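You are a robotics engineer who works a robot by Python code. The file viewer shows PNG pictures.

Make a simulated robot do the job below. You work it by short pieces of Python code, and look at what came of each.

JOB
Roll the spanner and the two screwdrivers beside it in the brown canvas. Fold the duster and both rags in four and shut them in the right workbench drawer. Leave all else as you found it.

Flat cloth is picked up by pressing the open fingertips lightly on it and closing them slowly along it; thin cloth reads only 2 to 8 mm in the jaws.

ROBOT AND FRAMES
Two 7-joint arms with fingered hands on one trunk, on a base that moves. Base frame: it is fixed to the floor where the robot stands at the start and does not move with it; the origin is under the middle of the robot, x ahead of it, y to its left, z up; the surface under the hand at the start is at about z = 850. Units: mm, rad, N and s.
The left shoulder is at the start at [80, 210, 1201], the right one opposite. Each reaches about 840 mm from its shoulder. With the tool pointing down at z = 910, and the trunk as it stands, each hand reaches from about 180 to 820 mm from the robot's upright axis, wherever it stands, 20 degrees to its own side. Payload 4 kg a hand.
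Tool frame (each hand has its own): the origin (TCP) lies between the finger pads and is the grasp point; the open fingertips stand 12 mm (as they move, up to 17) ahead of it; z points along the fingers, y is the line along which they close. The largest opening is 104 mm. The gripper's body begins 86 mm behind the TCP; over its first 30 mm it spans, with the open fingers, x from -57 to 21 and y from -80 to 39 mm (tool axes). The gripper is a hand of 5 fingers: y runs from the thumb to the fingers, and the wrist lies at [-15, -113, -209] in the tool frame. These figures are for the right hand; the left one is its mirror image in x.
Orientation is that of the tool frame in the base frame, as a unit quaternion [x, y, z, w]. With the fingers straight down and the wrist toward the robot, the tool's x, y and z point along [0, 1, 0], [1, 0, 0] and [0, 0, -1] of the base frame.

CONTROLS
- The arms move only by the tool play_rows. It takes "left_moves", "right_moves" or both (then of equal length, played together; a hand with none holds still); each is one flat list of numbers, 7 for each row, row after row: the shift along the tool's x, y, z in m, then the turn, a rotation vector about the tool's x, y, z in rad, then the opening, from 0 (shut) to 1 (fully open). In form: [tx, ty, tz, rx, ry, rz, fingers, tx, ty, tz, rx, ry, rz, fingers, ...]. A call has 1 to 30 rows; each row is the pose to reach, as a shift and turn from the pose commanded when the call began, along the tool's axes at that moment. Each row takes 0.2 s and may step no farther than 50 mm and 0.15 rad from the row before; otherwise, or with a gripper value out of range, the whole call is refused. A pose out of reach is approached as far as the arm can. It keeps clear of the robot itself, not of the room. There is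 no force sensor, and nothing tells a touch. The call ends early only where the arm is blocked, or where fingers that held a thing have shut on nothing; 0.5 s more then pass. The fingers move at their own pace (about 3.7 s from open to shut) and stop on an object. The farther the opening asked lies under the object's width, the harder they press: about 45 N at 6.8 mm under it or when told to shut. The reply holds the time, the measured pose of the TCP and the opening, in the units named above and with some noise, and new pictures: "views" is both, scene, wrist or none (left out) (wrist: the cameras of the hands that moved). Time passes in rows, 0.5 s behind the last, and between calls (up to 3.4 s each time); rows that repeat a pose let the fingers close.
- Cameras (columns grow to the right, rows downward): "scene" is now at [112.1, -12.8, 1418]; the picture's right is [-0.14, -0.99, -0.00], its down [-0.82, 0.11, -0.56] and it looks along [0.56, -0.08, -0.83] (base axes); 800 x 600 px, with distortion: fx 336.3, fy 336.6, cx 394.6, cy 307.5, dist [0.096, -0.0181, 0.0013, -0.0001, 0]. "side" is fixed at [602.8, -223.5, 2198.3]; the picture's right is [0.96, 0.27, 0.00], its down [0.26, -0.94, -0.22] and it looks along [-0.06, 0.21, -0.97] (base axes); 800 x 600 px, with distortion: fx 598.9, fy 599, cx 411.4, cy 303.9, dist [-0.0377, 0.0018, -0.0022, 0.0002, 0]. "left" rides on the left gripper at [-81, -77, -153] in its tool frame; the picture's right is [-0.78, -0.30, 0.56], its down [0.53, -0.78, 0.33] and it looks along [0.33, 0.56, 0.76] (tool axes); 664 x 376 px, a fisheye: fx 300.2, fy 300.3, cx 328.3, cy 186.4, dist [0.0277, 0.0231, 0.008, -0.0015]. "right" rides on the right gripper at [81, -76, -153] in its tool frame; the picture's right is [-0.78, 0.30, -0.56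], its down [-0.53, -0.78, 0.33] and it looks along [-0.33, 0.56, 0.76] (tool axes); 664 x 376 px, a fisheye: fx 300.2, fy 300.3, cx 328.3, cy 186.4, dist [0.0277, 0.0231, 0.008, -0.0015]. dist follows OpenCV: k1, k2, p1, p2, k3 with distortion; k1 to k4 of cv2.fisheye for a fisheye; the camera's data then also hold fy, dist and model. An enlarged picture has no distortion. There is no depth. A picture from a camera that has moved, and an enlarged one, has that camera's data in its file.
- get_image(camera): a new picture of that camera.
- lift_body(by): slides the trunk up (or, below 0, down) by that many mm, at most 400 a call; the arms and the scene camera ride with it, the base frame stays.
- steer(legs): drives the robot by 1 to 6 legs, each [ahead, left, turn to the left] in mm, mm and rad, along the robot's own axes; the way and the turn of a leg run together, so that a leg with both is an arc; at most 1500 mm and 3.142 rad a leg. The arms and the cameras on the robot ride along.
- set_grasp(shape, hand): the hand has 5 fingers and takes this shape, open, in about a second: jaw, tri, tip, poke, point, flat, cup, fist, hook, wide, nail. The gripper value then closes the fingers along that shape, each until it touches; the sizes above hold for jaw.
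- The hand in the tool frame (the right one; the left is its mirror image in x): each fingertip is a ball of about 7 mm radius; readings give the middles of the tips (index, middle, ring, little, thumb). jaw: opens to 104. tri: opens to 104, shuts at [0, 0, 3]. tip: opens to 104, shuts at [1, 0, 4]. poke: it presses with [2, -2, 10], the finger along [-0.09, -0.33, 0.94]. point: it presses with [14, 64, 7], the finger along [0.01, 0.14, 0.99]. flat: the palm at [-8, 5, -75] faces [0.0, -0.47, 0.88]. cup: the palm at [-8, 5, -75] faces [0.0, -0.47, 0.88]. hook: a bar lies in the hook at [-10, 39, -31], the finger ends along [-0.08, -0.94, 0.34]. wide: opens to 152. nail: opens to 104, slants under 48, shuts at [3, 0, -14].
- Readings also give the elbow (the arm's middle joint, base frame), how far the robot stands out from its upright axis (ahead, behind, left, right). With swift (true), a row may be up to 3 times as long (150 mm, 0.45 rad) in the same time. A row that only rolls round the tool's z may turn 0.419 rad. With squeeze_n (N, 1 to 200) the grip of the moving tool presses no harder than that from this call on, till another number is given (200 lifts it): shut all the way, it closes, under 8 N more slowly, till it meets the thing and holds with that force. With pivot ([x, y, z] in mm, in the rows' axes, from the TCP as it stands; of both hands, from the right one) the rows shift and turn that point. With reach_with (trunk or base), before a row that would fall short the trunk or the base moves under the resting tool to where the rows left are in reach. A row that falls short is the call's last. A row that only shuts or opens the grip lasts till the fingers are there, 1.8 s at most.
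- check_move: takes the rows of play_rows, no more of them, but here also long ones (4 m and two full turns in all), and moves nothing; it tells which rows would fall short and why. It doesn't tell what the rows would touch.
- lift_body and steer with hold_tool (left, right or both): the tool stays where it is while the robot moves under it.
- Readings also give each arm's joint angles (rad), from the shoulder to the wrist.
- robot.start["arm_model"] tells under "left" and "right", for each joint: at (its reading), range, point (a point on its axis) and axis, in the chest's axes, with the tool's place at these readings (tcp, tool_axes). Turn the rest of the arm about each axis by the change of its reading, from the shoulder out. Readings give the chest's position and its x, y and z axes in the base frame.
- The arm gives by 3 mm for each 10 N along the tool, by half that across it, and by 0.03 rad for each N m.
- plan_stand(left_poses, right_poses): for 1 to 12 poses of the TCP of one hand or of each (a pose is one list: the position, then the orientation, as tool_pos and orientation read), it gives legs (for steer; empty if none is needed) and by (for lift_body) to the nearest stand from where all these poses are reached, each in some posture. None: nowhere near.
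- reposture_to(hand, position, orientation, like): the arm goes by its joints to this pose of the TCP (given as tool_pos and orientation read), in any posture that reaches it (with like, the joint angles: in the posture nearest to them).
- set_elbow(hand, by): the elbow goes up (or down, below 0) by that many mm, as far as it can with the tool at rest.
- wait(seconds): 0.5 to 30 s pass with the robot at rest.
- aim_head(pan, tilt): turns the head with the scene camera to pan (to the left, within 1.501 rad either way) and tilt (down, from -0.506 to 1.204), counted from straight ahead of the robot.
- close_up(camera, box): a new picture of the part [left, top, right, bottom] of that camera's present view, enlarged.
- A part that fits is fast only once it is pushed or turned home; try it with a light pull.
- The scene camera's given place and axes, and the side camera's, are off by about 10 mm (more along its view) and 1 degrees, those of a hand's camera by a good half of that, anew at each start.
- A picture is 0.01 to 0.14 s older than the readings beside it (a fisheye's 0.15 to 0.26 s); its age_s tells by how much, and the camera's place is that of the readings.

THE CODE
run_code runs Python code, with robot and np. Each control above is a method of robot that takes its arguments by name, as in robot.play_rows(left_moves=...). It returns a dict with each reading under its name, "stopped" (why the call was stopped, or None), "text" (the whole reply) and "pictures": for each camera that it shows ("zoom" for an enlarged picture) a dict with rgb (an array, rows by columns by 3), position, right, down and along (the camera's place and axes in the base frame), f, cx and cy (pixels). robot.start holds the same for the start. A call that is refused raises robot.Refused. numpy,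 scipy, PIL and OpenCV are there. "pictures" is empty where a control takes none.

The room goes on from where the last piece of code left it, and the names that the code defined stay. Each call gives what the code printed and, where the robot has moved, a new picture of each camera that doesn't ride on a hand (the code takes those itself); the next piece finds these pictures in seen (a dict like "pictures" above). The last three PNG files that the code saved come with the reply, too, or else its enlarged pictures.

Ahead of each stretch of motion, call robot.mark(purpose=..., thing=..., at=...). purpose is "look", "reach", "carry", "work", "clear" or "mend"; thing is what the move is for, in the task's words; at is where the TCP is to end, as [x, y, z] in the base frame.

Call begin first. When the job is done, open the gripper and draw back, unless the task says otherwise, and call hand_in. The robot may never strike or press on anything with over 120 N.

Request:
begin()

```text
The code runs in /workdir/runs/start0.
t: 0.0
left_tool_pos: [424.8, 51.3, 983.9]
left_orientation: [0.707, 0.707, 0.0, -0.001]
left_grip_width: 103.7
left_shape: jaw
left_fingertips: [[-6.0, 57.5, 2.7], [11.3, 58.7, 3.9], [27.9, 59.6, -0.6], [42.6, 57.0, -18.8], [0.2, -59.2, 1.9]]
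left_joint angles: [-1.347, 0.771, 0.972, 2.077, -0.799, -1.696, -0.148]
left_elbow: [108.0, 10.0, 978.0]
right_tool_pos: [463.3, -329.1, 1002.3]
right_orientation: [0.708, 0.707, 0.001, -0.001]
right_grip_width: 103.7
right_shape: jaw
right_fingertips: [[6.0, 57.8, 2.9], [-11.4, 59.4, 4.7], [-27.7, 58.9, 0.2], [-43.4, 56.3, -19.1], [-0.2, -59.5, 2.2]]
right_joint angles: [1.185, 0.887, -0.92, 1.967, 0.806, -1.689, 0.232]
right_elbow: [150.0, -424.0, 1002.0]
trunk travel left (down, up): [-576.0, 264.0]
robot x, y, heading: [-1.6, 2.4, -0.002]
stands out: [540.0, 270.0, 290.0, 500.0]
chest position: [2.3, -1.7, 1200.6]
chest axes: [[1.0, 0.0, -0.0019], [0.0, 1.0, 0.0014], [0.0019, -0.0014, 1.0]]
head pan, tilt: [-0.136, 0.969]
at 0 s; pictures: scene, side
```

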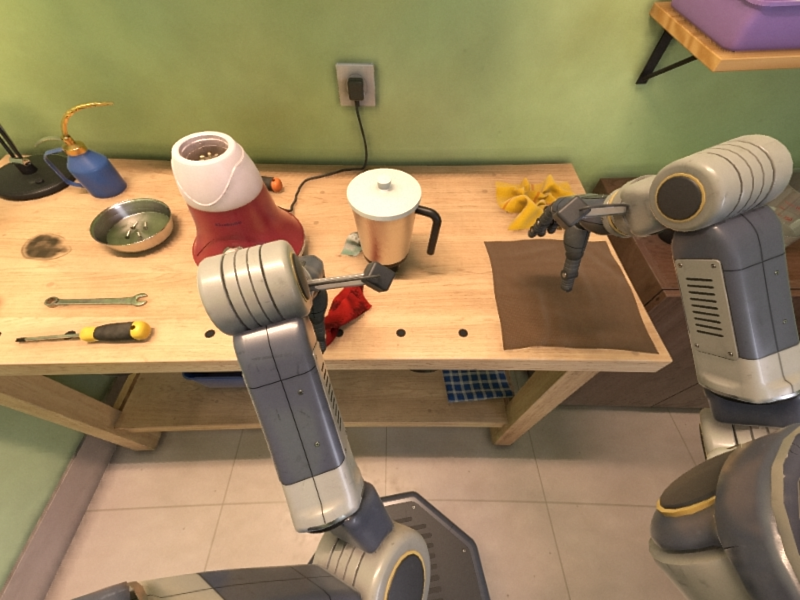

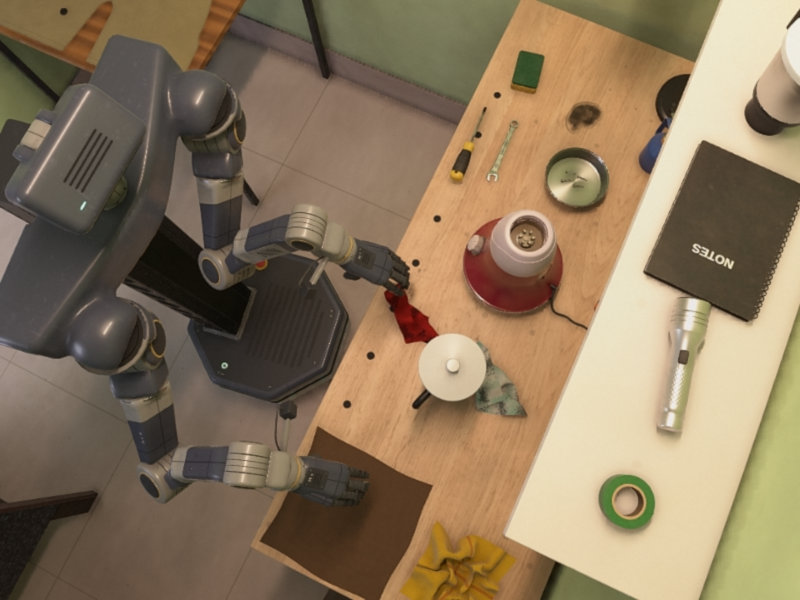

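```python
import numpy as np, cv2, os
from PIL import Image
print(os.getcwd())
print(robot.start.keys())
print(robot.start['text'])
print(robot.start['arm_model'])
def save(p,name):
    Image.fromarray(p['rgb']).save(name)
r=robot.close_up(camera='side',box=[420,30,660,210]); save(r['pictures']['zoom'],'a.png')
print({k:v for k,v in r['pictures']['zoom'].items() if k!='rgb'}, r['pictures']['zoom']['rgb'].shape)
r=robot.close_up(camera='side',box=[340,230,580,410+20]); save(r['pictures']['zoom'],'b.png')
r=robot.close_up(camera='scene',box=[0,150,280,360]); save(r['pictures']['zoom'],'c.png')
for c in ['scene','side']:
    print({k:v for k,v in robot.start['pictures'][c].items() if k!='rgb'})
```

```text
/workdir/runs/start0
dict_keys(['stopped', 'text', 't', 'left_tool_pos', 'left_orientation', 'left_grip_width', 'left_shape', 'left_fingertips', 'left_joint angles', 'left_elbow', 'right_tool_pos', 'right_orientation', 'right_grip_width', 'right_shape', 'right_fingertips', 'right_joint angles', 'right_elbow', 'trunk travel left (down, up)', 'robot x, y, heading', 'stands out', 'chest position', 'chest axes', 'head pan, tilt', 'pictures', 'arm_model'])
t: 0.0
left_tool_pos: [424.8, 51.3, 983.9]
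left_orientation: [0.707, 0.707, 0.0, -0.001]
left_grip_width: 103.7
left_shape: jaw
left_fingertips: [[-6.0, 57.5, 2.7], [11.3, 58.7, 3.9], [27.9, 59.6, -0.6], [42.6, 57.0, -18.8], [0.2, -59.2, 1.9]]
left_joint angles: [-1.347, 0.771, 0.972, 2.077, -0.799, -1.696, -0.148]
left_elbow: [108.0, 10.0, 978.0]
right_tool_pos: [463.3, -329.1, 1002.3]
right_orientation: [0.708, 0.707, 0.001, -0.001]
right_grip_width: 103.7
right_shape: jaw
right_fingertips: [[6.0, 57.8, 2.9], [-11.4, 59.4, 4.7], [-27.7, 58.9, 0.2], [-43.4, 56.3, -19.1], [-0.2, -59.5, 2.2]]
right_joint angles: [1.185, 0.887, -0.92, 1.967, 0.806, -1.689, 0.232]
right_elbow: [150.0, -424.0, 1002.0]
trunk travel left (down, up): [-576.0, 264.0]
robot x, y, heading: [-1.6, 2.4, -0.002]
stands out: [540.0, 270.0, 290.0, 500.0]
chest position: [2.3, -1.7, 1200.6]
chest axes: [[1.0, 0.0, -0.0019], [0.0, 1.0, 0.0014], [0.0019, -0.0014, 1.0]]
head pan, tilt: [-0.136, 0.969]
{'left': {'at': [-1.34757, 0.77213, 0.97267, 2.07712, -0.80006, -1.69698, -0.14748], 'range': [[-1.8675, 1.8675], [-1.15192, 2.16421], [-2.56563, 2.56563], [0.03491, 2.56563], [-2.86234, 2.86234], [-2.00713, 2.00713], [-3.00197, 3.00197]], 'point': [[77.6, 211.8, 69.9], [77.7, 211.7, -0.1], [91.7, 150.4, -64.4], [106.6, 11.5, -222.5], [163.0, 39.5, -147.4], [307.2, 69.5, -6.2], [349.4, 69.4, -62.0]], 'axis': [[-0.0019, 0.0014, 1.0], [-0.9752, -0.2213, -0.0015], [-0.1558, 0.6813, 0.7152], [-0.4192, -0.7012, 0.5767], [-0.7066, -0.1468, -0.6922], [0.1169, -0.989, 0.0905], [-0.6034, 0.0016, 0.7975]], 'slides': [False, False, False, False, False, False, False], 'tcp': [421.0, 54.1, -215.2], 'tool_axes': [[0.0004, 1.0, -0.0018], [1.0, -0.0003, 0.0019], [0.0019, -0.0018, -1.0]]}, 'right': {'at': [1.18578, 0.88628, -0.92049, 1.96786, 0.80547, -1.68878, 0.23265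], 'range': [[-1.8675, 1.8675], [-1.15192, 2.16421], [-2.56563, 2.56563], [0.03491, 2.56563], [-2.86234, 2.86234], [-2.00713, 2.00713], [-3.00197, 3.00197]], 'point': [[77.6, -208.2, 70.5], [77.7, -208.3, 0.5], [104.0, -273.0, -56.2], [147.7, -422.9, -198.1], [202.7, -387.4, -125.0], [345.3, -341.1, 13.3], [387.6, -341.2, -42.4]], 'axis': [[0.0019, -0.0014, -1.0], [-0.9268, -0.3755, -0.0012], [0.2921, -0.7189, -0.6307], [-0.3733, -0.6929, 0.6169], [0.6991, 0.2271, 0.678], [0.1813, -0.9735, 0.1391], [0.6045, -0.0013, -0.7966]], 'slides': [False, False, False, False, False, False, False], 'tcp': [459.5, -326.3, -195.5], 'tool_axes': [[0.0024, 1.0, 0.0002], [1.0, -0.0024, 0.0034], [0.0034, 0.0002, -1.0]]}}
{'position': array([ 602.8, -223.5, 2198.3]), 'right': array([0.9624, 0.2715, 0.    ]), 'down': array([ 0.2647, -0.9383, -0.2225]), 'along': array([-0.0604,  0.2142, -0.9749]), 'f': 1970.5, 'cx': -28.2, 'cy': 910.4, 'age_s': 0.025} (602, 800, 3)
{'position': array([ 112.1,  -12.8, 1418. ]), 'right': array([-0.1351, -0.9908, -0.0011]), 'down': array([-0.8175,  0.1121, -0.5649]), 'along': array([ 0.5598, -0.0754, -0.8252]), 'f': 336.3, 'cx': 394.6, 'cy': 307.5, 'fy': 336.6, 'dist': array([ 0.096 , -0.0181,  0.0013, -0.0001,  0.    ]), 'model': 'radial', 'age_s': 0.037}
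{'position': array([ 602.8, -223.5, 2198.3]), 'right': array([0.9624, 0.2715, 0.    ]), 'down': array([ 0.2647, -0.9383, -0.2225]), 'along': array([-0.0604,  0.2142, -0.9749]), 'f': 598.9, 'cx': 411.4, 'cy': 303.9, 'fy': 599.0, 'dist': array([-0.0377,  0.0018, -0.0022,  0.0002,  0.    ]), 'model': 'radial', 'age_s': 0.025}
at 0 s; pictures: a.png, b.png, c.png
```

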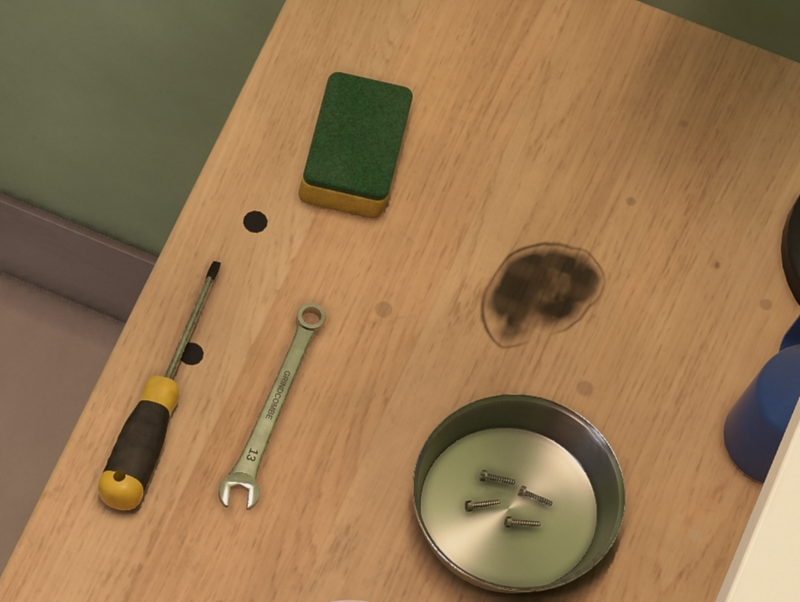

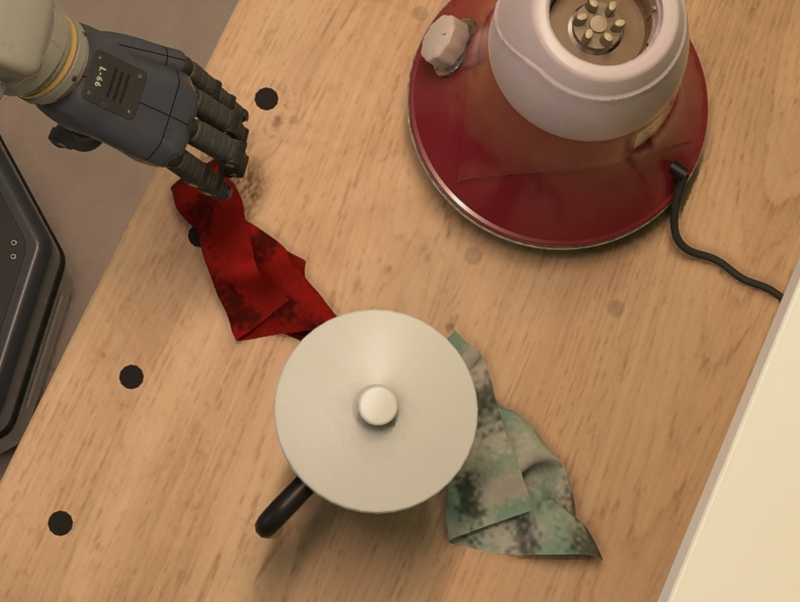

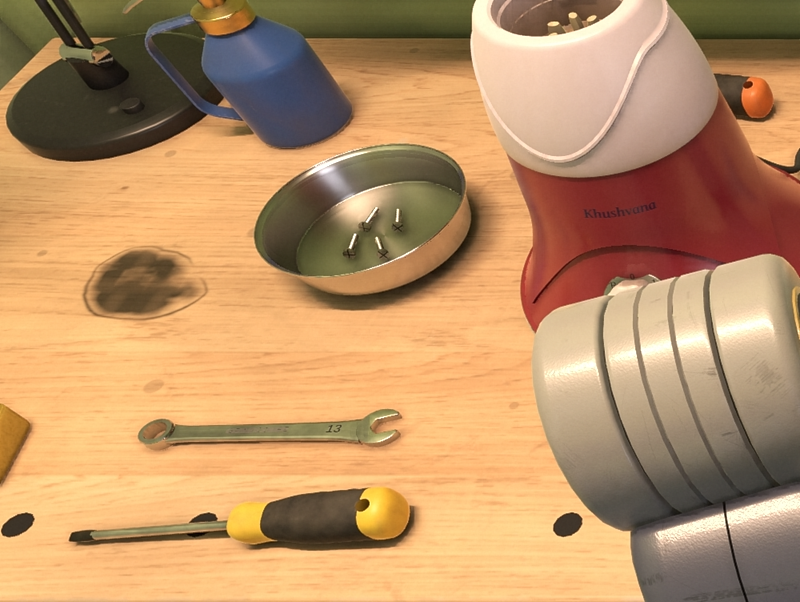

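```python
r=robot.close_up(camera='scene',box=[160,300,560,500]); save(r['pictures']['zoom'],'a.png')
r=robot.close_up(camera='scene',box=[460,140,740,400]); save(r['pictures']['zoom'],'b.png')
r=robot.close_up(camera='side',box=[230,400,560,600]); save(r['pictures']['zoom'],'c.png')
```

```text
at 0 s; pictures: a.png, b.png, c.png
```

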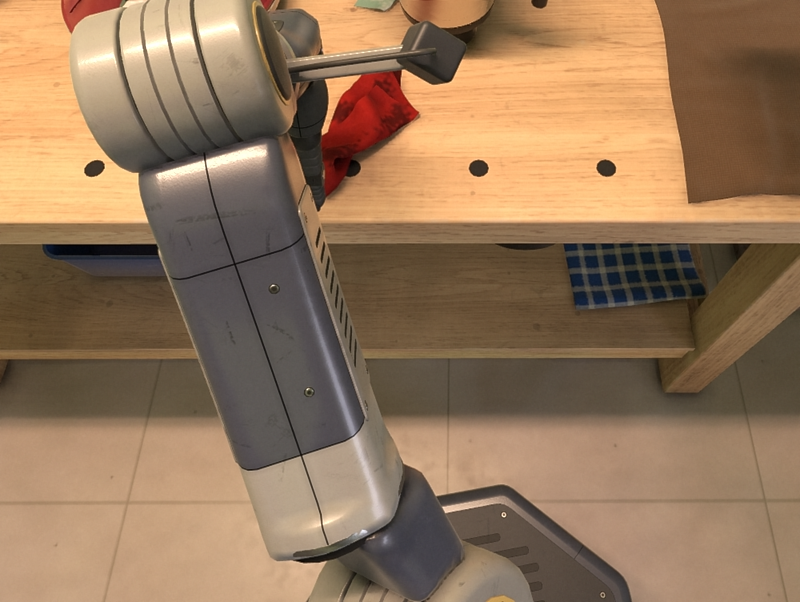

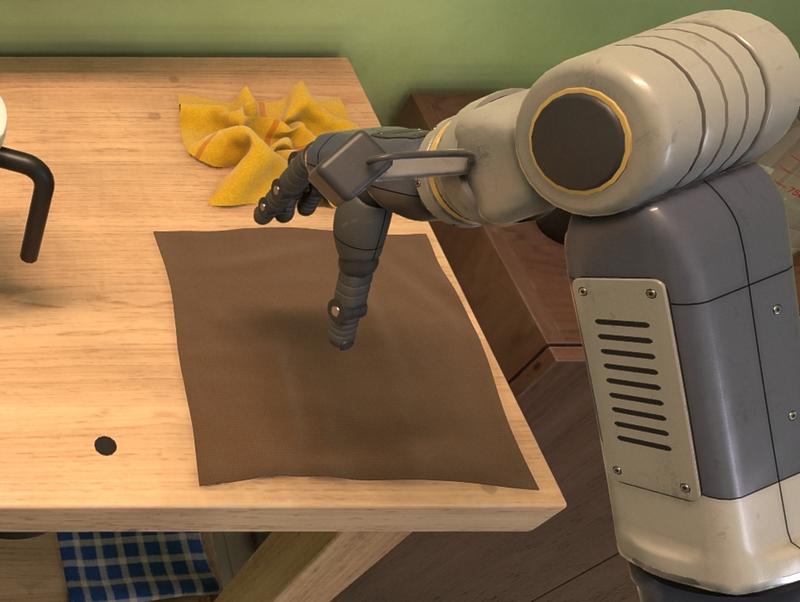

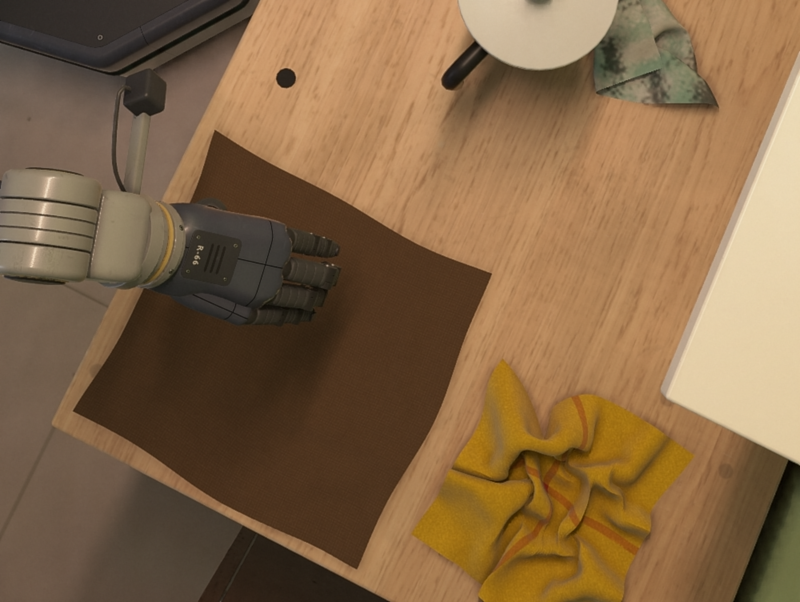

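```python
r=robot.get_image(camera='left'); save(r['pictures']['left'],'a.png'); print({k:v for k,v in r['pictures']['left'].items() if k!='rgb'})
r=robot.get_image(camera='right'); save(r['pictures']['right'],'b.png')
r=robot.close_up(camera='scene',box=[230,130,450,350]); save(r['pictures']['zoom'],'c.png')
```

```text
{'position': array([ 348.1,  -29.7, 1136.1]), 'right': array([-0.2962, -0.7757, -0.5572]), 'down': array([-0.778 ,  0.5343, -0.3305]), 'along': array([ 0.5542,  0.3356, -0.7617]), 'f': 300.2, 'cx': 328.3, 'cy': 186.4, 'fy': 300.3, 'dist': array([ 0.0277,  0.0231,  0.008 , -0.0015]), 'model': 'fisheye', 'age_s': 0.184}
at 0 s; pictures: a.png, b.png, c.png
```

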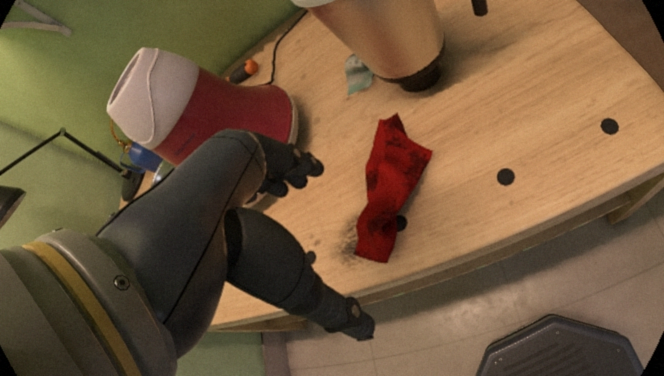

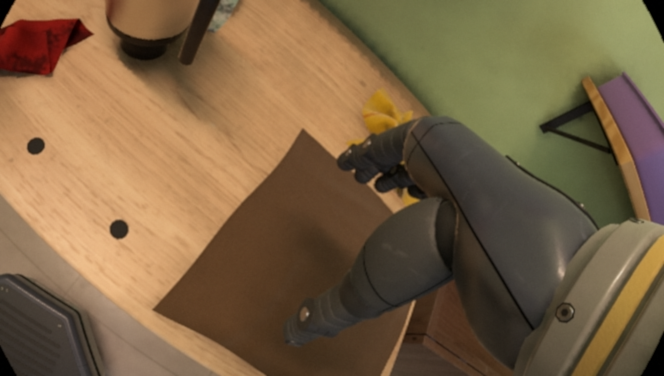

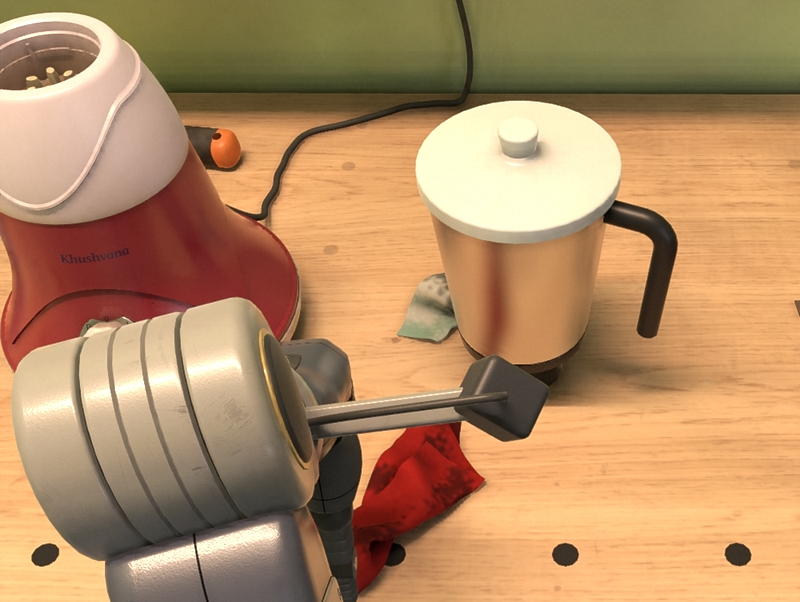

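```python
from scipy.spatial.transform import Rotation as Rot
def Kof(p):
    return np.array([[p['f'],0,p['cx']],[0,p.get('fy',p['f']),p['cy']],[0,0,1.]])
def ray(p,uv):
    uv=np.array(uv,float).reshape(-1,1,2)
    K=Kof(p)
    m=p.get('model')
    if m=='fisheye':
        n=cv2.fisheye.undistortPoints(uv,K,np.array(p['dist']))
    elif m=='radial':
        n=cv2.undistortPointsIter(uv,K,np.array(p['dist']),None,None,(cv2.TERM_CRITERIA_COUNT|cv2.TERM_CRITERIA_EPS,100,1e-9))
    else:
        n=cv2.undistortPoints(uv,K,None)
    n=n.reshape(-1,2)
    d=n[:,0:1]*p['right']+n[:,1:2]*p['down']+p['along']
    return d/np.linalg.norm(d,axis=1,keepdims=True)
def hit(p,uv,z=850):
    d=ray(p,uv); o=np.array(p['position'])
    t=(z-o[2])/d[:,2]
    return (o+d*t[:,None]).round(1)
def proj(p,X):
    X=np.array(X,float).reshape(-1,3)-p['position']
    c=np.stack([X@p['right'],X@p['down'],X@p['along']],1)
    K=Kof(p); m=p.get('model')
    if m=='fisheye':
        uv,_=cv2.fisheye.projectPoints(c.reshape(-1,1,3),np.zeros(3),np.zeros(3),K,np.array(p['dist']))
    else:
        uv,_=cv2.projectPoints(c,np.zeros(3),np.zeros(3),K,np.array(p['dist']) if m=='radial' else None)
    return uv.reshape(-1,2)
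def tri(pairs):
    A=np.zeros((3,3));b=np.zeros(3);L=[]
    for p,uv in pairs:
        d=ray(p,uv)[0];o=np.array(p['position']);M=np.eye(3)-np.outer(d,d);A+=M;b+=M@o;L.append((M,o))
    X=np.linalg.solve(A,b)
    return X.round(1),[round(float(np.linalg.norm(M@(X-o))),1) for M,o in L]
def ortho(p,x0,x1,y0,y1,z=850,s=1.0,grid=50,name=None):
    # top view: image right = -y, image down = -x
    W=int((y1-y0)*s);H=int((x1-x0)*s)
    ys=y1-(np.arange(W)+.5)/s; xs=x1-(np.arange(H)+.5)/s
    Y,X=np.meshgrid(ys,xs)
    P=np.stack([X.ravel(),Y.ravel(),np.full(X.size,z)],1)
    uv=proj(p,P).astype(np.float32)
    fr=((P-p['position'])@p['along'])>0
    uv[~fr]=-10
    im=cv2.remap(p['rgb'],uv[:,0].reshape(H,W),uv[:,1].reshape(H,W),cv2.INTER_CUBIC)
    im=np.ascontiguousarray(im)
    if grid:
        ov=im.copy()
        for x in np.arange(np.ceil(x0/grid)*grid,x1,grid):
            v=int((x1-x)*s);cv2.line(ov,(0,v),(W,v),(0,255,255),1)
        for y in np.arange(np.ceil(y0/grid)*grid,y1,grid):
            u=int((y1-y)*s);cv2.line(ov,(u,0),(u,H),(0,255,255),1)
        im=cv2.addWeighted(ov,.3,im,.7,0)
        for x in np.arange(np.ceil(x0/grid)*grid,x1,grid):
            v=int((x1-x)*s);cv2.putText(im,str(int(x)),(2,v-2),0,.38,(255,255,255),1)
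        for y in np.arange(np.ceil(y0/grid)*grid,y1,grid):
            u=int((y1-y)*s);cv2.putText(im,str(int(y)),(u+2,12),0,.38,(255,255,255),1)
    if name: Image.fromarray(im).save(name)
    return im
S0=robot.start['pictures']['scene'];D0=robot.start['pictures']['side']
ortho(S0,300,1000,-600,1000,s=.8,grid=100,name='a.png');ortho(D0,300,1000,-600,1000,s=.8,grid=100,name='b.png')
print(tri([(S0,(463,333)),(D0,(347,404))]),tri([(S0,(401,333)),(D0,(371,355))]),tri([(S0,(209,334)),(D0,(437,218))]))
print(tri([(S0,(485,242)),(D0,(432,485))]),tri([(S0,(384,181)),(D0,(452,366))]))
```

```text
(array([ 437.4, -191. ,  822.9]), [5.8, 5.8]) (array([458.2, -67.4, 814.8]), [5.3, 5.3]) (array([517.2, 314.2, 801.1]), [3.6, 3.6])
(array([ 671.7, -306.5,  830.6]), [2.3, 2.3]) (array([ 640.5,  -66.1, 1043.1]), [0.9, 0.9])
at 0 s; pictures: a.png, b.png
```

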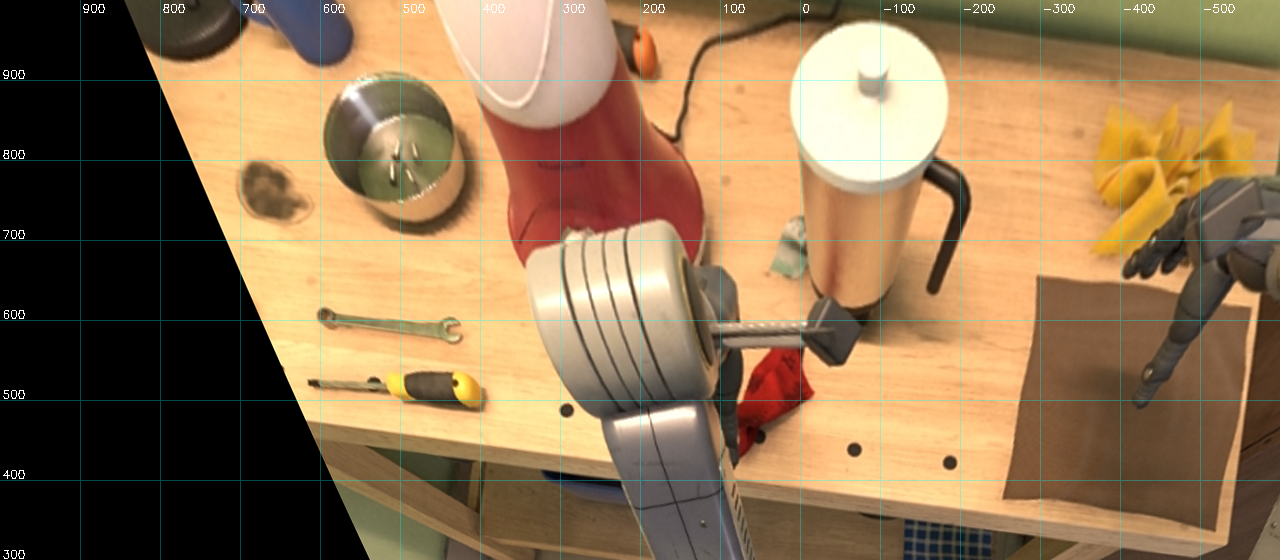

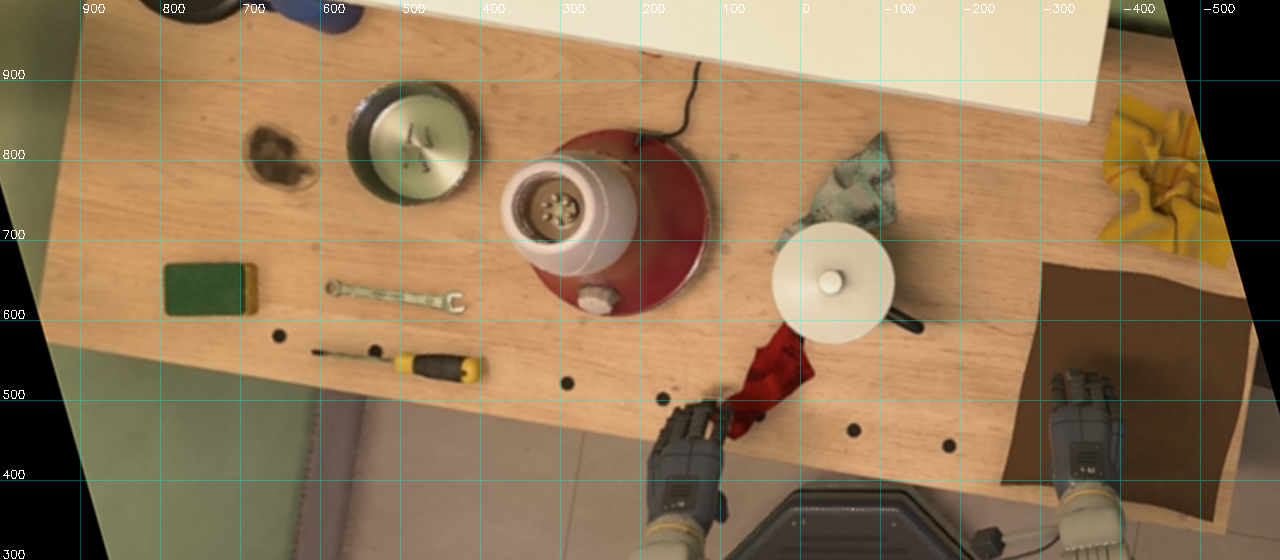

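```python
robot.mark(purpose='look',thing='spanner and screwdrivers',at=[424.8,51.3,983.9])
r=robot.aim_head(pan=0.55,tilt=0.75)
S1=r['pictures']['scene']; print({k:v for k,v in S1.items() if k!='rgb'})
```

```text
{'position': array([ 112.8,   47. , 1437. ]), 'right': array([ 0.5218, -0.8531, -0.0022]), 'down': array([-0.5838, -0.3553, -0.73  ]), 'along': array([ 0.622 ,  0.3822, -0.6834]), 'f': 336.3, 'cx': 394.6, 'cy': 307.5, 'fy': 336.6, 'dist': array([ 0.096 , -0.0181,  0.0013, -0.0001,  0.    ]), 'model': 'radial', 'age_s': 0.026}
at 1 s; pictures: scene, side
```

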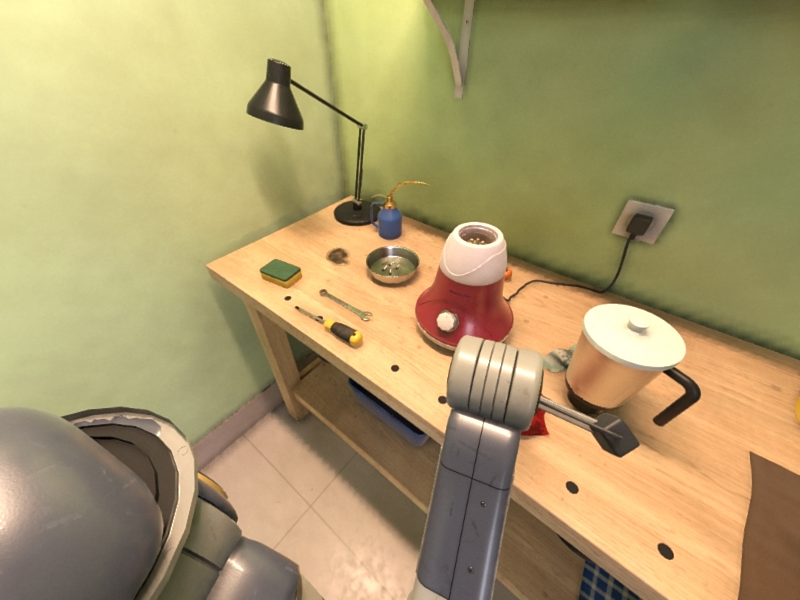

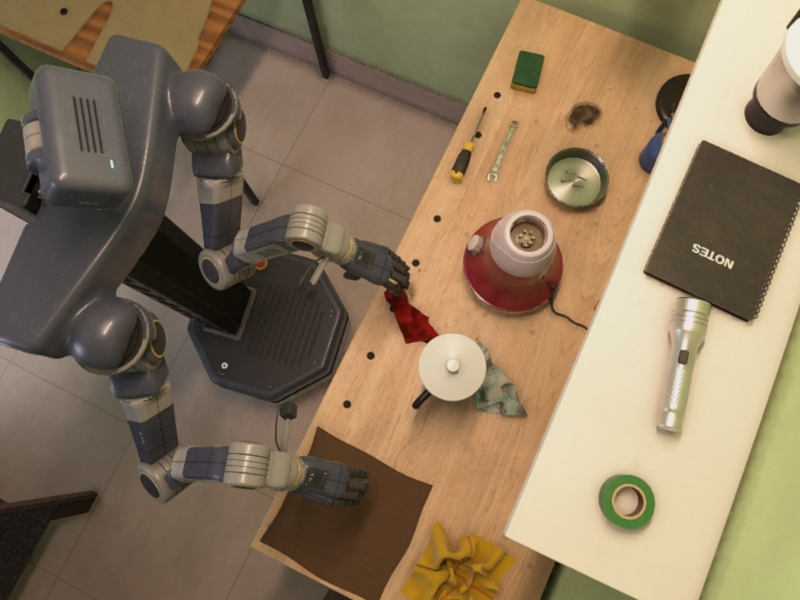

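```python
ortho(D0,-900,900,-900,1400,z=0,s=.45,grid=200,name='a.png')
r=robot.close_up(camera='scene',box=[200,180,560,450]); save(r['pictures']['zoom'],'b.png')
r=robot.close_up(camera='side',box=[0,0,400,300]); save(r['pictures']['zoom'],'c.png')
print(hit(D0,[(325,75),(258,203)],0), hit(D0,[(200,68),(240,0),(0,35)],750))
```

```text
[[-142.1 1097.9    0. ]
 [-223.4  486.6    0. ]] [[-227.4  576.5  750. ]
 [-195.3  812.9  750. ]
 [-822.7  528.3  750. ]]
at 1 s; pictures: a.png, b.png, c.png
```

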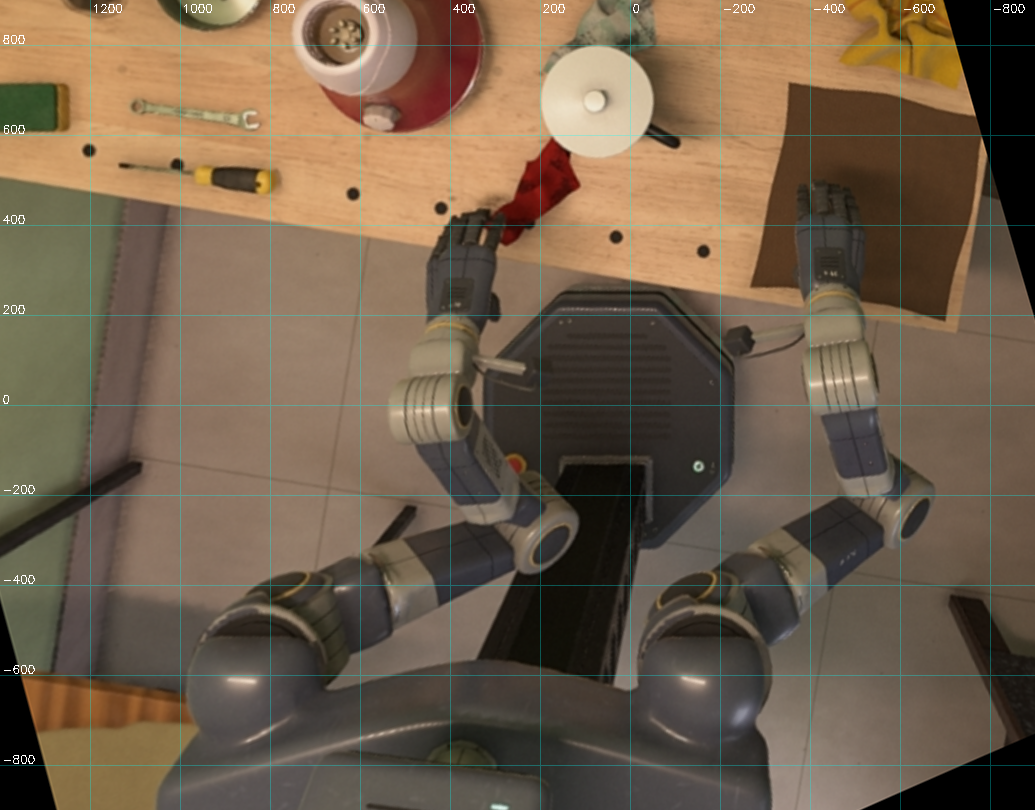

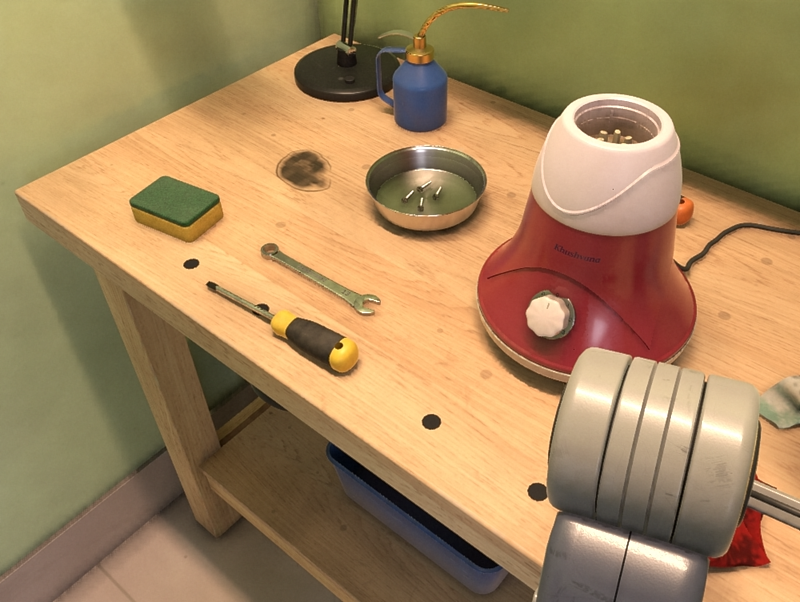

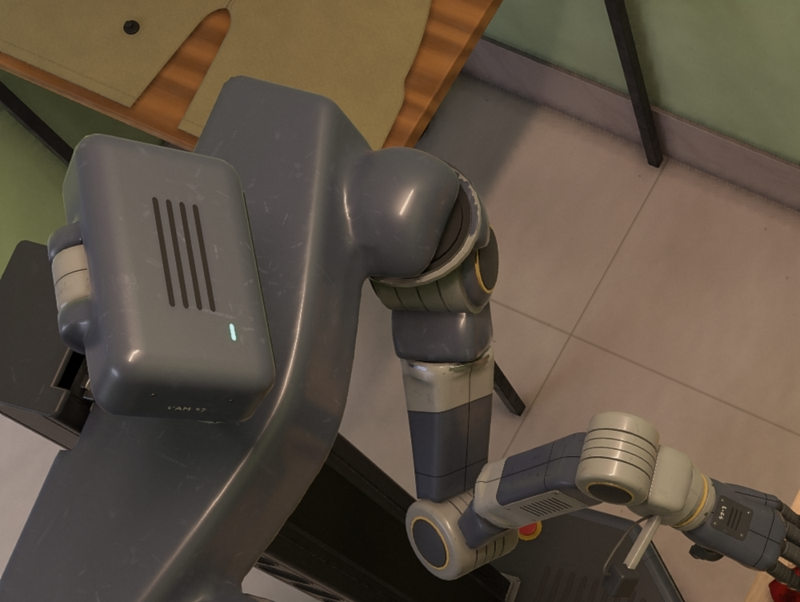

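```python
r=robot.close_up(camera='scene',box=[260,320,460,470]); save(r['pictures']['zoom'],'a.png')
r=robot.close_up(camera='scene',box=[440,220,600,340]); save(r['pictures']['zoom'],'b.png')
r=robot.close_up(camera='side',box=[540,190,680,340]); save(r['pictures']['zoom'],'c.png')
```

```text
at 1 s; pictures: a.png, b.png, c.png
```

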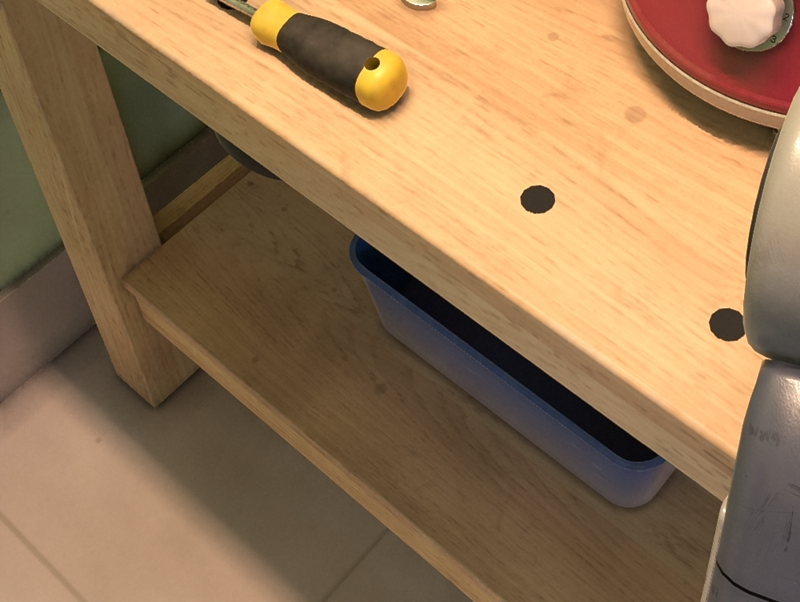

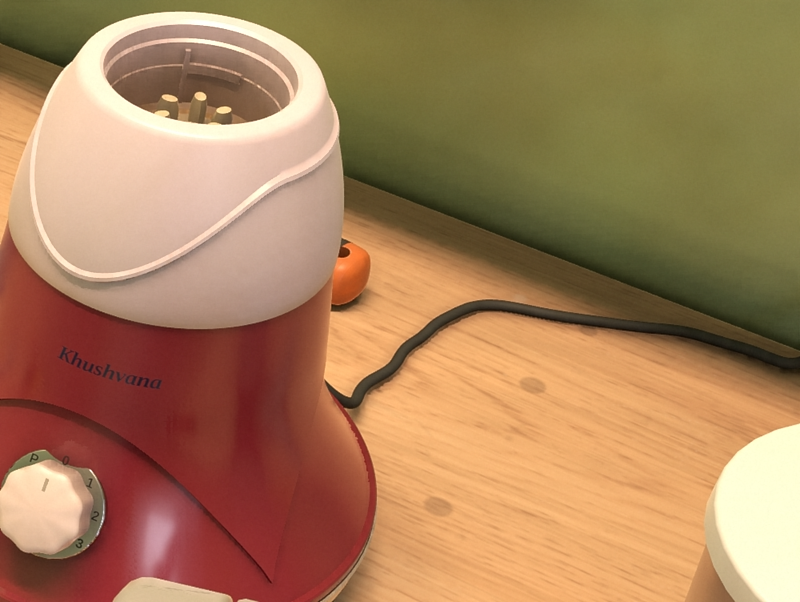

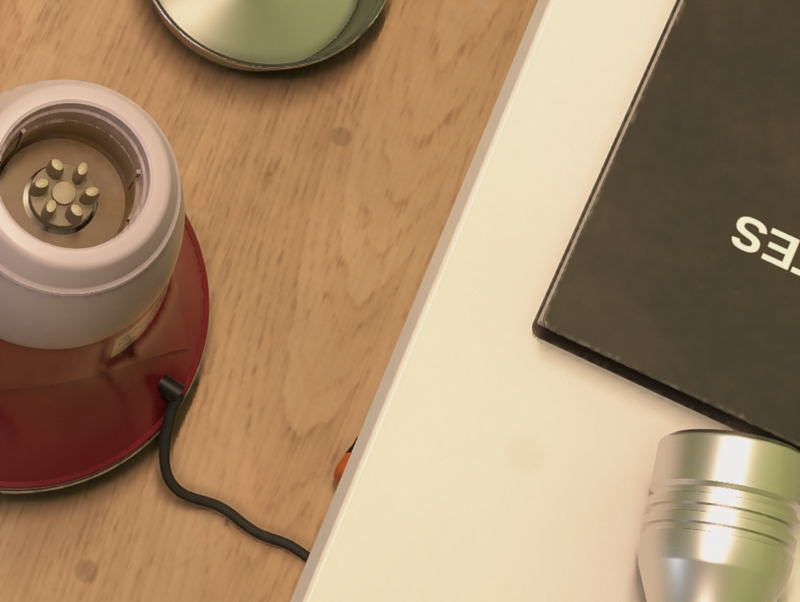

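```python
L0=robot.get_image(camera='left')['pictures']['left'];R0=robot.get_image(camera='right')['pictures']['right']
def blob(p,uv,rad=9):
    g=p['rgb'].astype(float).mean(2)
    u,v=int(round(uv[0])),int(round(uv[1]))
    for it in range(3):
        w=g[v-rad:v+rad+1,u-rad:u+rad+1]
        bg=np.percentile(w,80);lo=np.percentile(w,3)
        a=np.clip((bg-w)/(bg-lo)-.25,0,.6)
        yy,xx=np.mgrid[-rad:rad+1,-rad:rad+1]
        cu,cv=u+(a*xx).sum()/a.sum(),v+(a*yy).sum()/a.sum()
        u,v=int(round(cu)),int(round(cv))
    return (round(cu,2),round(cv,2))
obs=[]
def add(cam,p,name,uv,sig=.4): obs.append((cam,p,name,np.array(uv,float),sig))
for n,uv in dict(h0=(463,333),h1=(401,333),h4=(209,334)).items(): add('scene',S0,n,blob(S0,uv))
for n,uv in dict(h0=(666,551),h1=(572,487),h4=(395,368),h7=(288,298)).items(): add('scene',S1,n,blob(S1,uv,12 if n in('h0','h1') else 7))
for n,uv in dict(h0=(347,404),h1=(371,355),h3=(416,263),h4=(437,218),h7=(497,95)).items(): add('side',D0,n,blob(D0,uv,7))
for n,uv in dict(h0=(610,126),h1=(506,177)).items(): add('left',L0,n,blob(L0,uv,14))
for n,uv in dict(h0=(119,229),h1=(36,146)).items(): add('right',R0,n,blob(R0,uv,14))
for o in obs: print(o[0],o[2],o[3],hit(o[1],o[3]))
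r=robot.close_up(camera='right',box=[130,100,430,376]); Z1=r['pictures']['zoom']; save(Z1,'a.png')
r=robot.close_up(camera='left',box=[220,20,480,280]); Z2=r['pictures']['zoom']; save(Z2,'b.png')
r=robot.close_up(camera='right',box=[0,0,260,150]); Z3=r['pictures']['zoom']; save(Z3,'c.png')
print({k:v for k,v in Z1.items() if k!='rgb'})
```

```text
scene h0 [462.71 332.54] [[ 421.3 -187.6  850. ]]
scene h1 [400.48 332.48] [[437.5 -68.1 850. ]]
scene h4 [211.89 331.03] [[491.2 287.8 850. ]]
scene h0 [665.3  550.93] [[ 423.4 -198.9  850. ]]
scene h1 [571.71 487.08] [[439.1 -80.  850. ]]
scene h4 [394.57 367.8 ] [[486.3 277.  850. ]]
scene h7 [287.4  297.76] [[533.3 634.1 850. ]]
side h0 [346.64 403.88] [[ 442.4 -186.6  850. ]]
side h1 [370.26 355.21] [[461.9 -67.4 850. ]]
side h3 [414.51 263.21] [[499.7 168.9 850. ]]
side h4 [436.78 218.3 ] [[520.7 290.8 850. ]]
side h7 [496.84  94.69] [[579.8 650.9 850. ]]
left h0 [609.44 125.84] [[ 428.7 -195.5  850. ]]
left h1 [505.54 176.44] [[447.4 -79.7 850. ]]
right h0 [118.79 229.1 ] [[ 431.1 -196.4  850. ]]
right h1 [ 35.59 145.91] [[450.7 -75.1 850. ]]
{'position': array([ 387.6, -249.2, 1156.4]), 'right': array([ 0.296 , -0.7787,  0.5533]), 'down': array([-0.7777, -0.5328, -0.3337]), 'along': array([ 0.5546, -0.3316, -0.7633]), 'f': 521.0, 'cx': 455.3, 'cy': 202.9, 'age_s': 0.185}
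at 1 s; pictures: a.png, b.png, c.png
```

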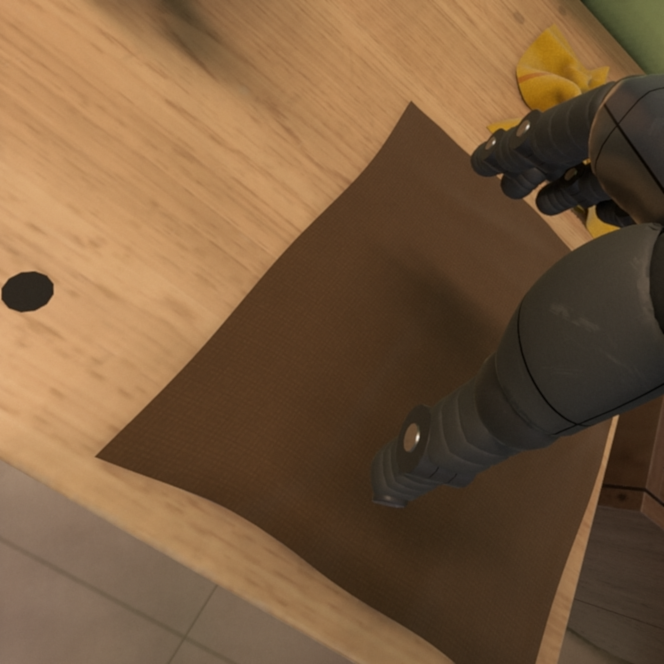

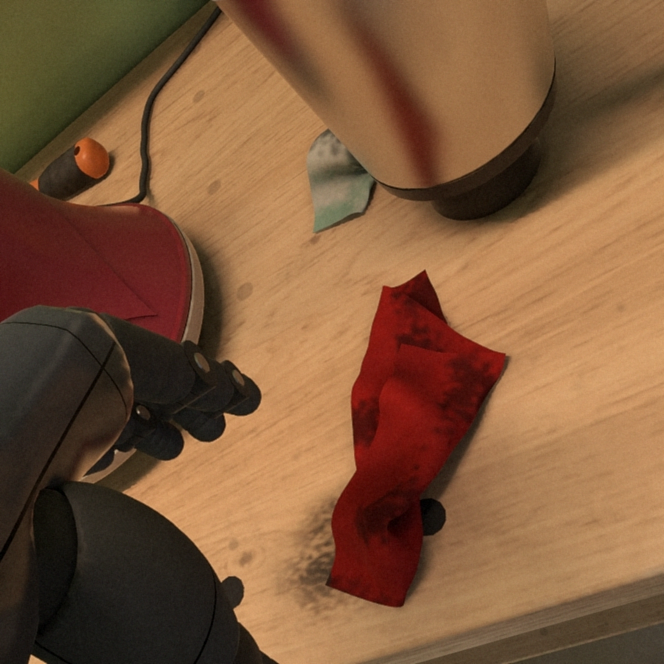

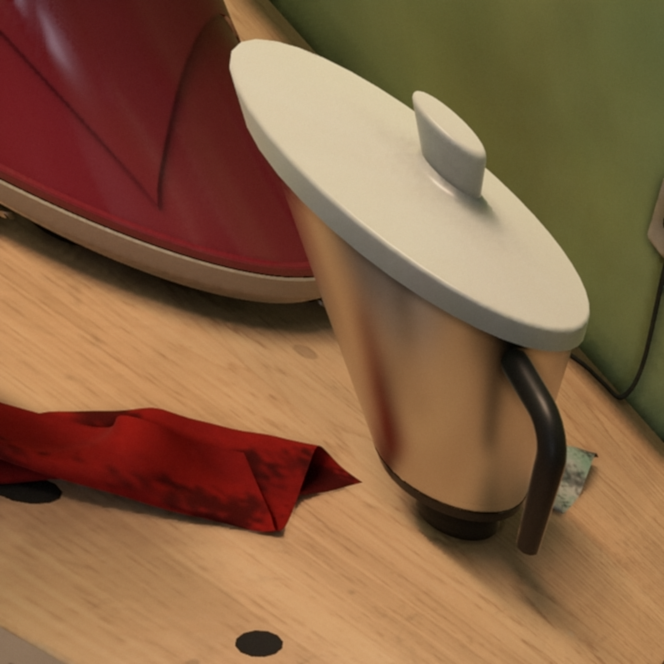

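```python
from scipy.optimize import least_squares
def hp(im):
    g=np.log(im.astype(np.float32).mean(2)+10)
    return cv2.GaussianBlur(g,(0,0),1.0)-cv2.GaussianBlur(g,(0,0),7)
def woodmask(im):
    hsv=cv2.cvtColor(im,cv2.COLOR_RGB2HSV).astype(int)
    return ((hsv[...,0]>=11)&(hsv[...,0]<=22)&(hsv[...,2]>125)&(hsv[...,1]>60)&(hsv[...,1]<160)).astype(np.uint8)
def match(pa,pb,z=850,box=(330,1100,-600,950),h=30,srch=45,thr=.5):
    x0,x1,y0,y1=box
    A=ortho(pa,*box,z=z,grid=0);B=ortho(pb,*box,z=z,grid=0)
    ma,mb=woodmask(A),woodmask(B);a,b=hp(A),hp(B);out=[]
    H,W=a.shape
    for v in range(h+srch,H-h-srch,30):
        for u in range(h+srch,W-h-srch,30):
            if ma[v-h:v+h,u-h:u+h].mean()<.995: continue
            res=cv2.matchTemplate(b[v-h-srch:v+h+srch,u-h-srch:u+h+srch],a[v-h:v+h,u-h:u+h],cv2.TM_CCOEFF_NORMED)
            _,mx,_,(i,j)=cv2.minMaxLoc(res)
            if mx<thr or min(i,j)<1 or max(i,j)>=2*srch: continue
            uu,vv=u+i-srch,v+j-srch
            if mb[vv-h:vv+h,uu-h:uu+h].mean()<.995: continue
            di=.5*(res[j,i-1]-res[j,i+1])/(res[j,i-1]-2*mx+res[j,i+1]);dj=.5*(res[j-1,i]-res[j+1,i])/(res[j-1,i]-2*mx+res[j+1,i])
            Pa=[x1-v,y1-u,z];Pb=[x1-vv-dj,y1-uu-di,z]
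            out.append((proj(pa,Pa)[0],proj(pb,Pb)[0],mx,np.array(Pa),np.array(Pb)))
    return out
Dz1=robot.close_up(camera='side',box=[250,280,600,600])['pictures']['zoom']
Dz2=robot.close_up(camera='side',box=[380,0,720,300])['pictures']['zoom']
pairs=[('side',Dz1,'scene',S0),('side',Dz2,'scene',S0),('side',Dz1,'scene',S1),('side',Dz2,'scene',S1),('side',Dz1,'right',R0),('side',Dz1,'left',L0),('side',Dz1,'right',Z1),('side',Dz1,'left',Z2),('side',Dz1,'right',Z3),('scene',S0,'right',R0),('scene',S0,'left',L0),('right',R0,'left',L0)]
MM=[]
for ca,pa,cb,pb in pairs:
    m=match(pa,pb)
    MM.append((ca,pa,cb,pb,m))
    if m: print(ca,cb,len(m),np.median([x[4]-x[3] for x in m],0),np.std([x[4]-x[3] for x in m],0))
    else: print(ca,cb,0)
```

```text
side scene 54 [-21.85151672   6.24785614   0.        ] [4.01236919 4.83934891 0.        ]
side scene 20 [-38.75167847   6.25100708   0.        ] [21.60469656 11.91944477  0.        ]
side scene 50 [-20.76933289  -5.79507446   0.        ] [ 6.1577095  10.04676361  0.        ]
side scene 28 [-37.56439209 -10.44059753   0.        ] [ 9.87556606 13.59286417  0.        ]
side right 56 [-7.25952148 -8.89183044  0.        ] [4.41909875 3.12422237 0.        ]
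side left 38 [-17.03964233 -10.64172363   0.        ] [6.54431226 3.36793229 0.        ]
side right 20 [ -9.20397949 -11.00408936   0.        ] [1.75431459 8.12369881 0.        ]
side left 18 [-27.68768311 -14.92484474   0.        ] [7.63727325 4.54161615 0.        ]
side right 18 [-6.97418213 -7.68651199  0.        ] [ 9.44915229 11.68093377  0.        ]
scene right 54 [ 13.322052   -17.16130066   0.        ] [4.16247047 5.81417472 0.        ]
scene left 39 [  5.13970947 -12.19937134   0.        ] [5.86044978 7.65477889 0.        ]
right left 26 [-6.16905212 -1.09754944  0.        ] [10.1418033  3.4301028  0.       ]
at 1 s; pictures: 023_zoom.png, 024_zoom.png
```

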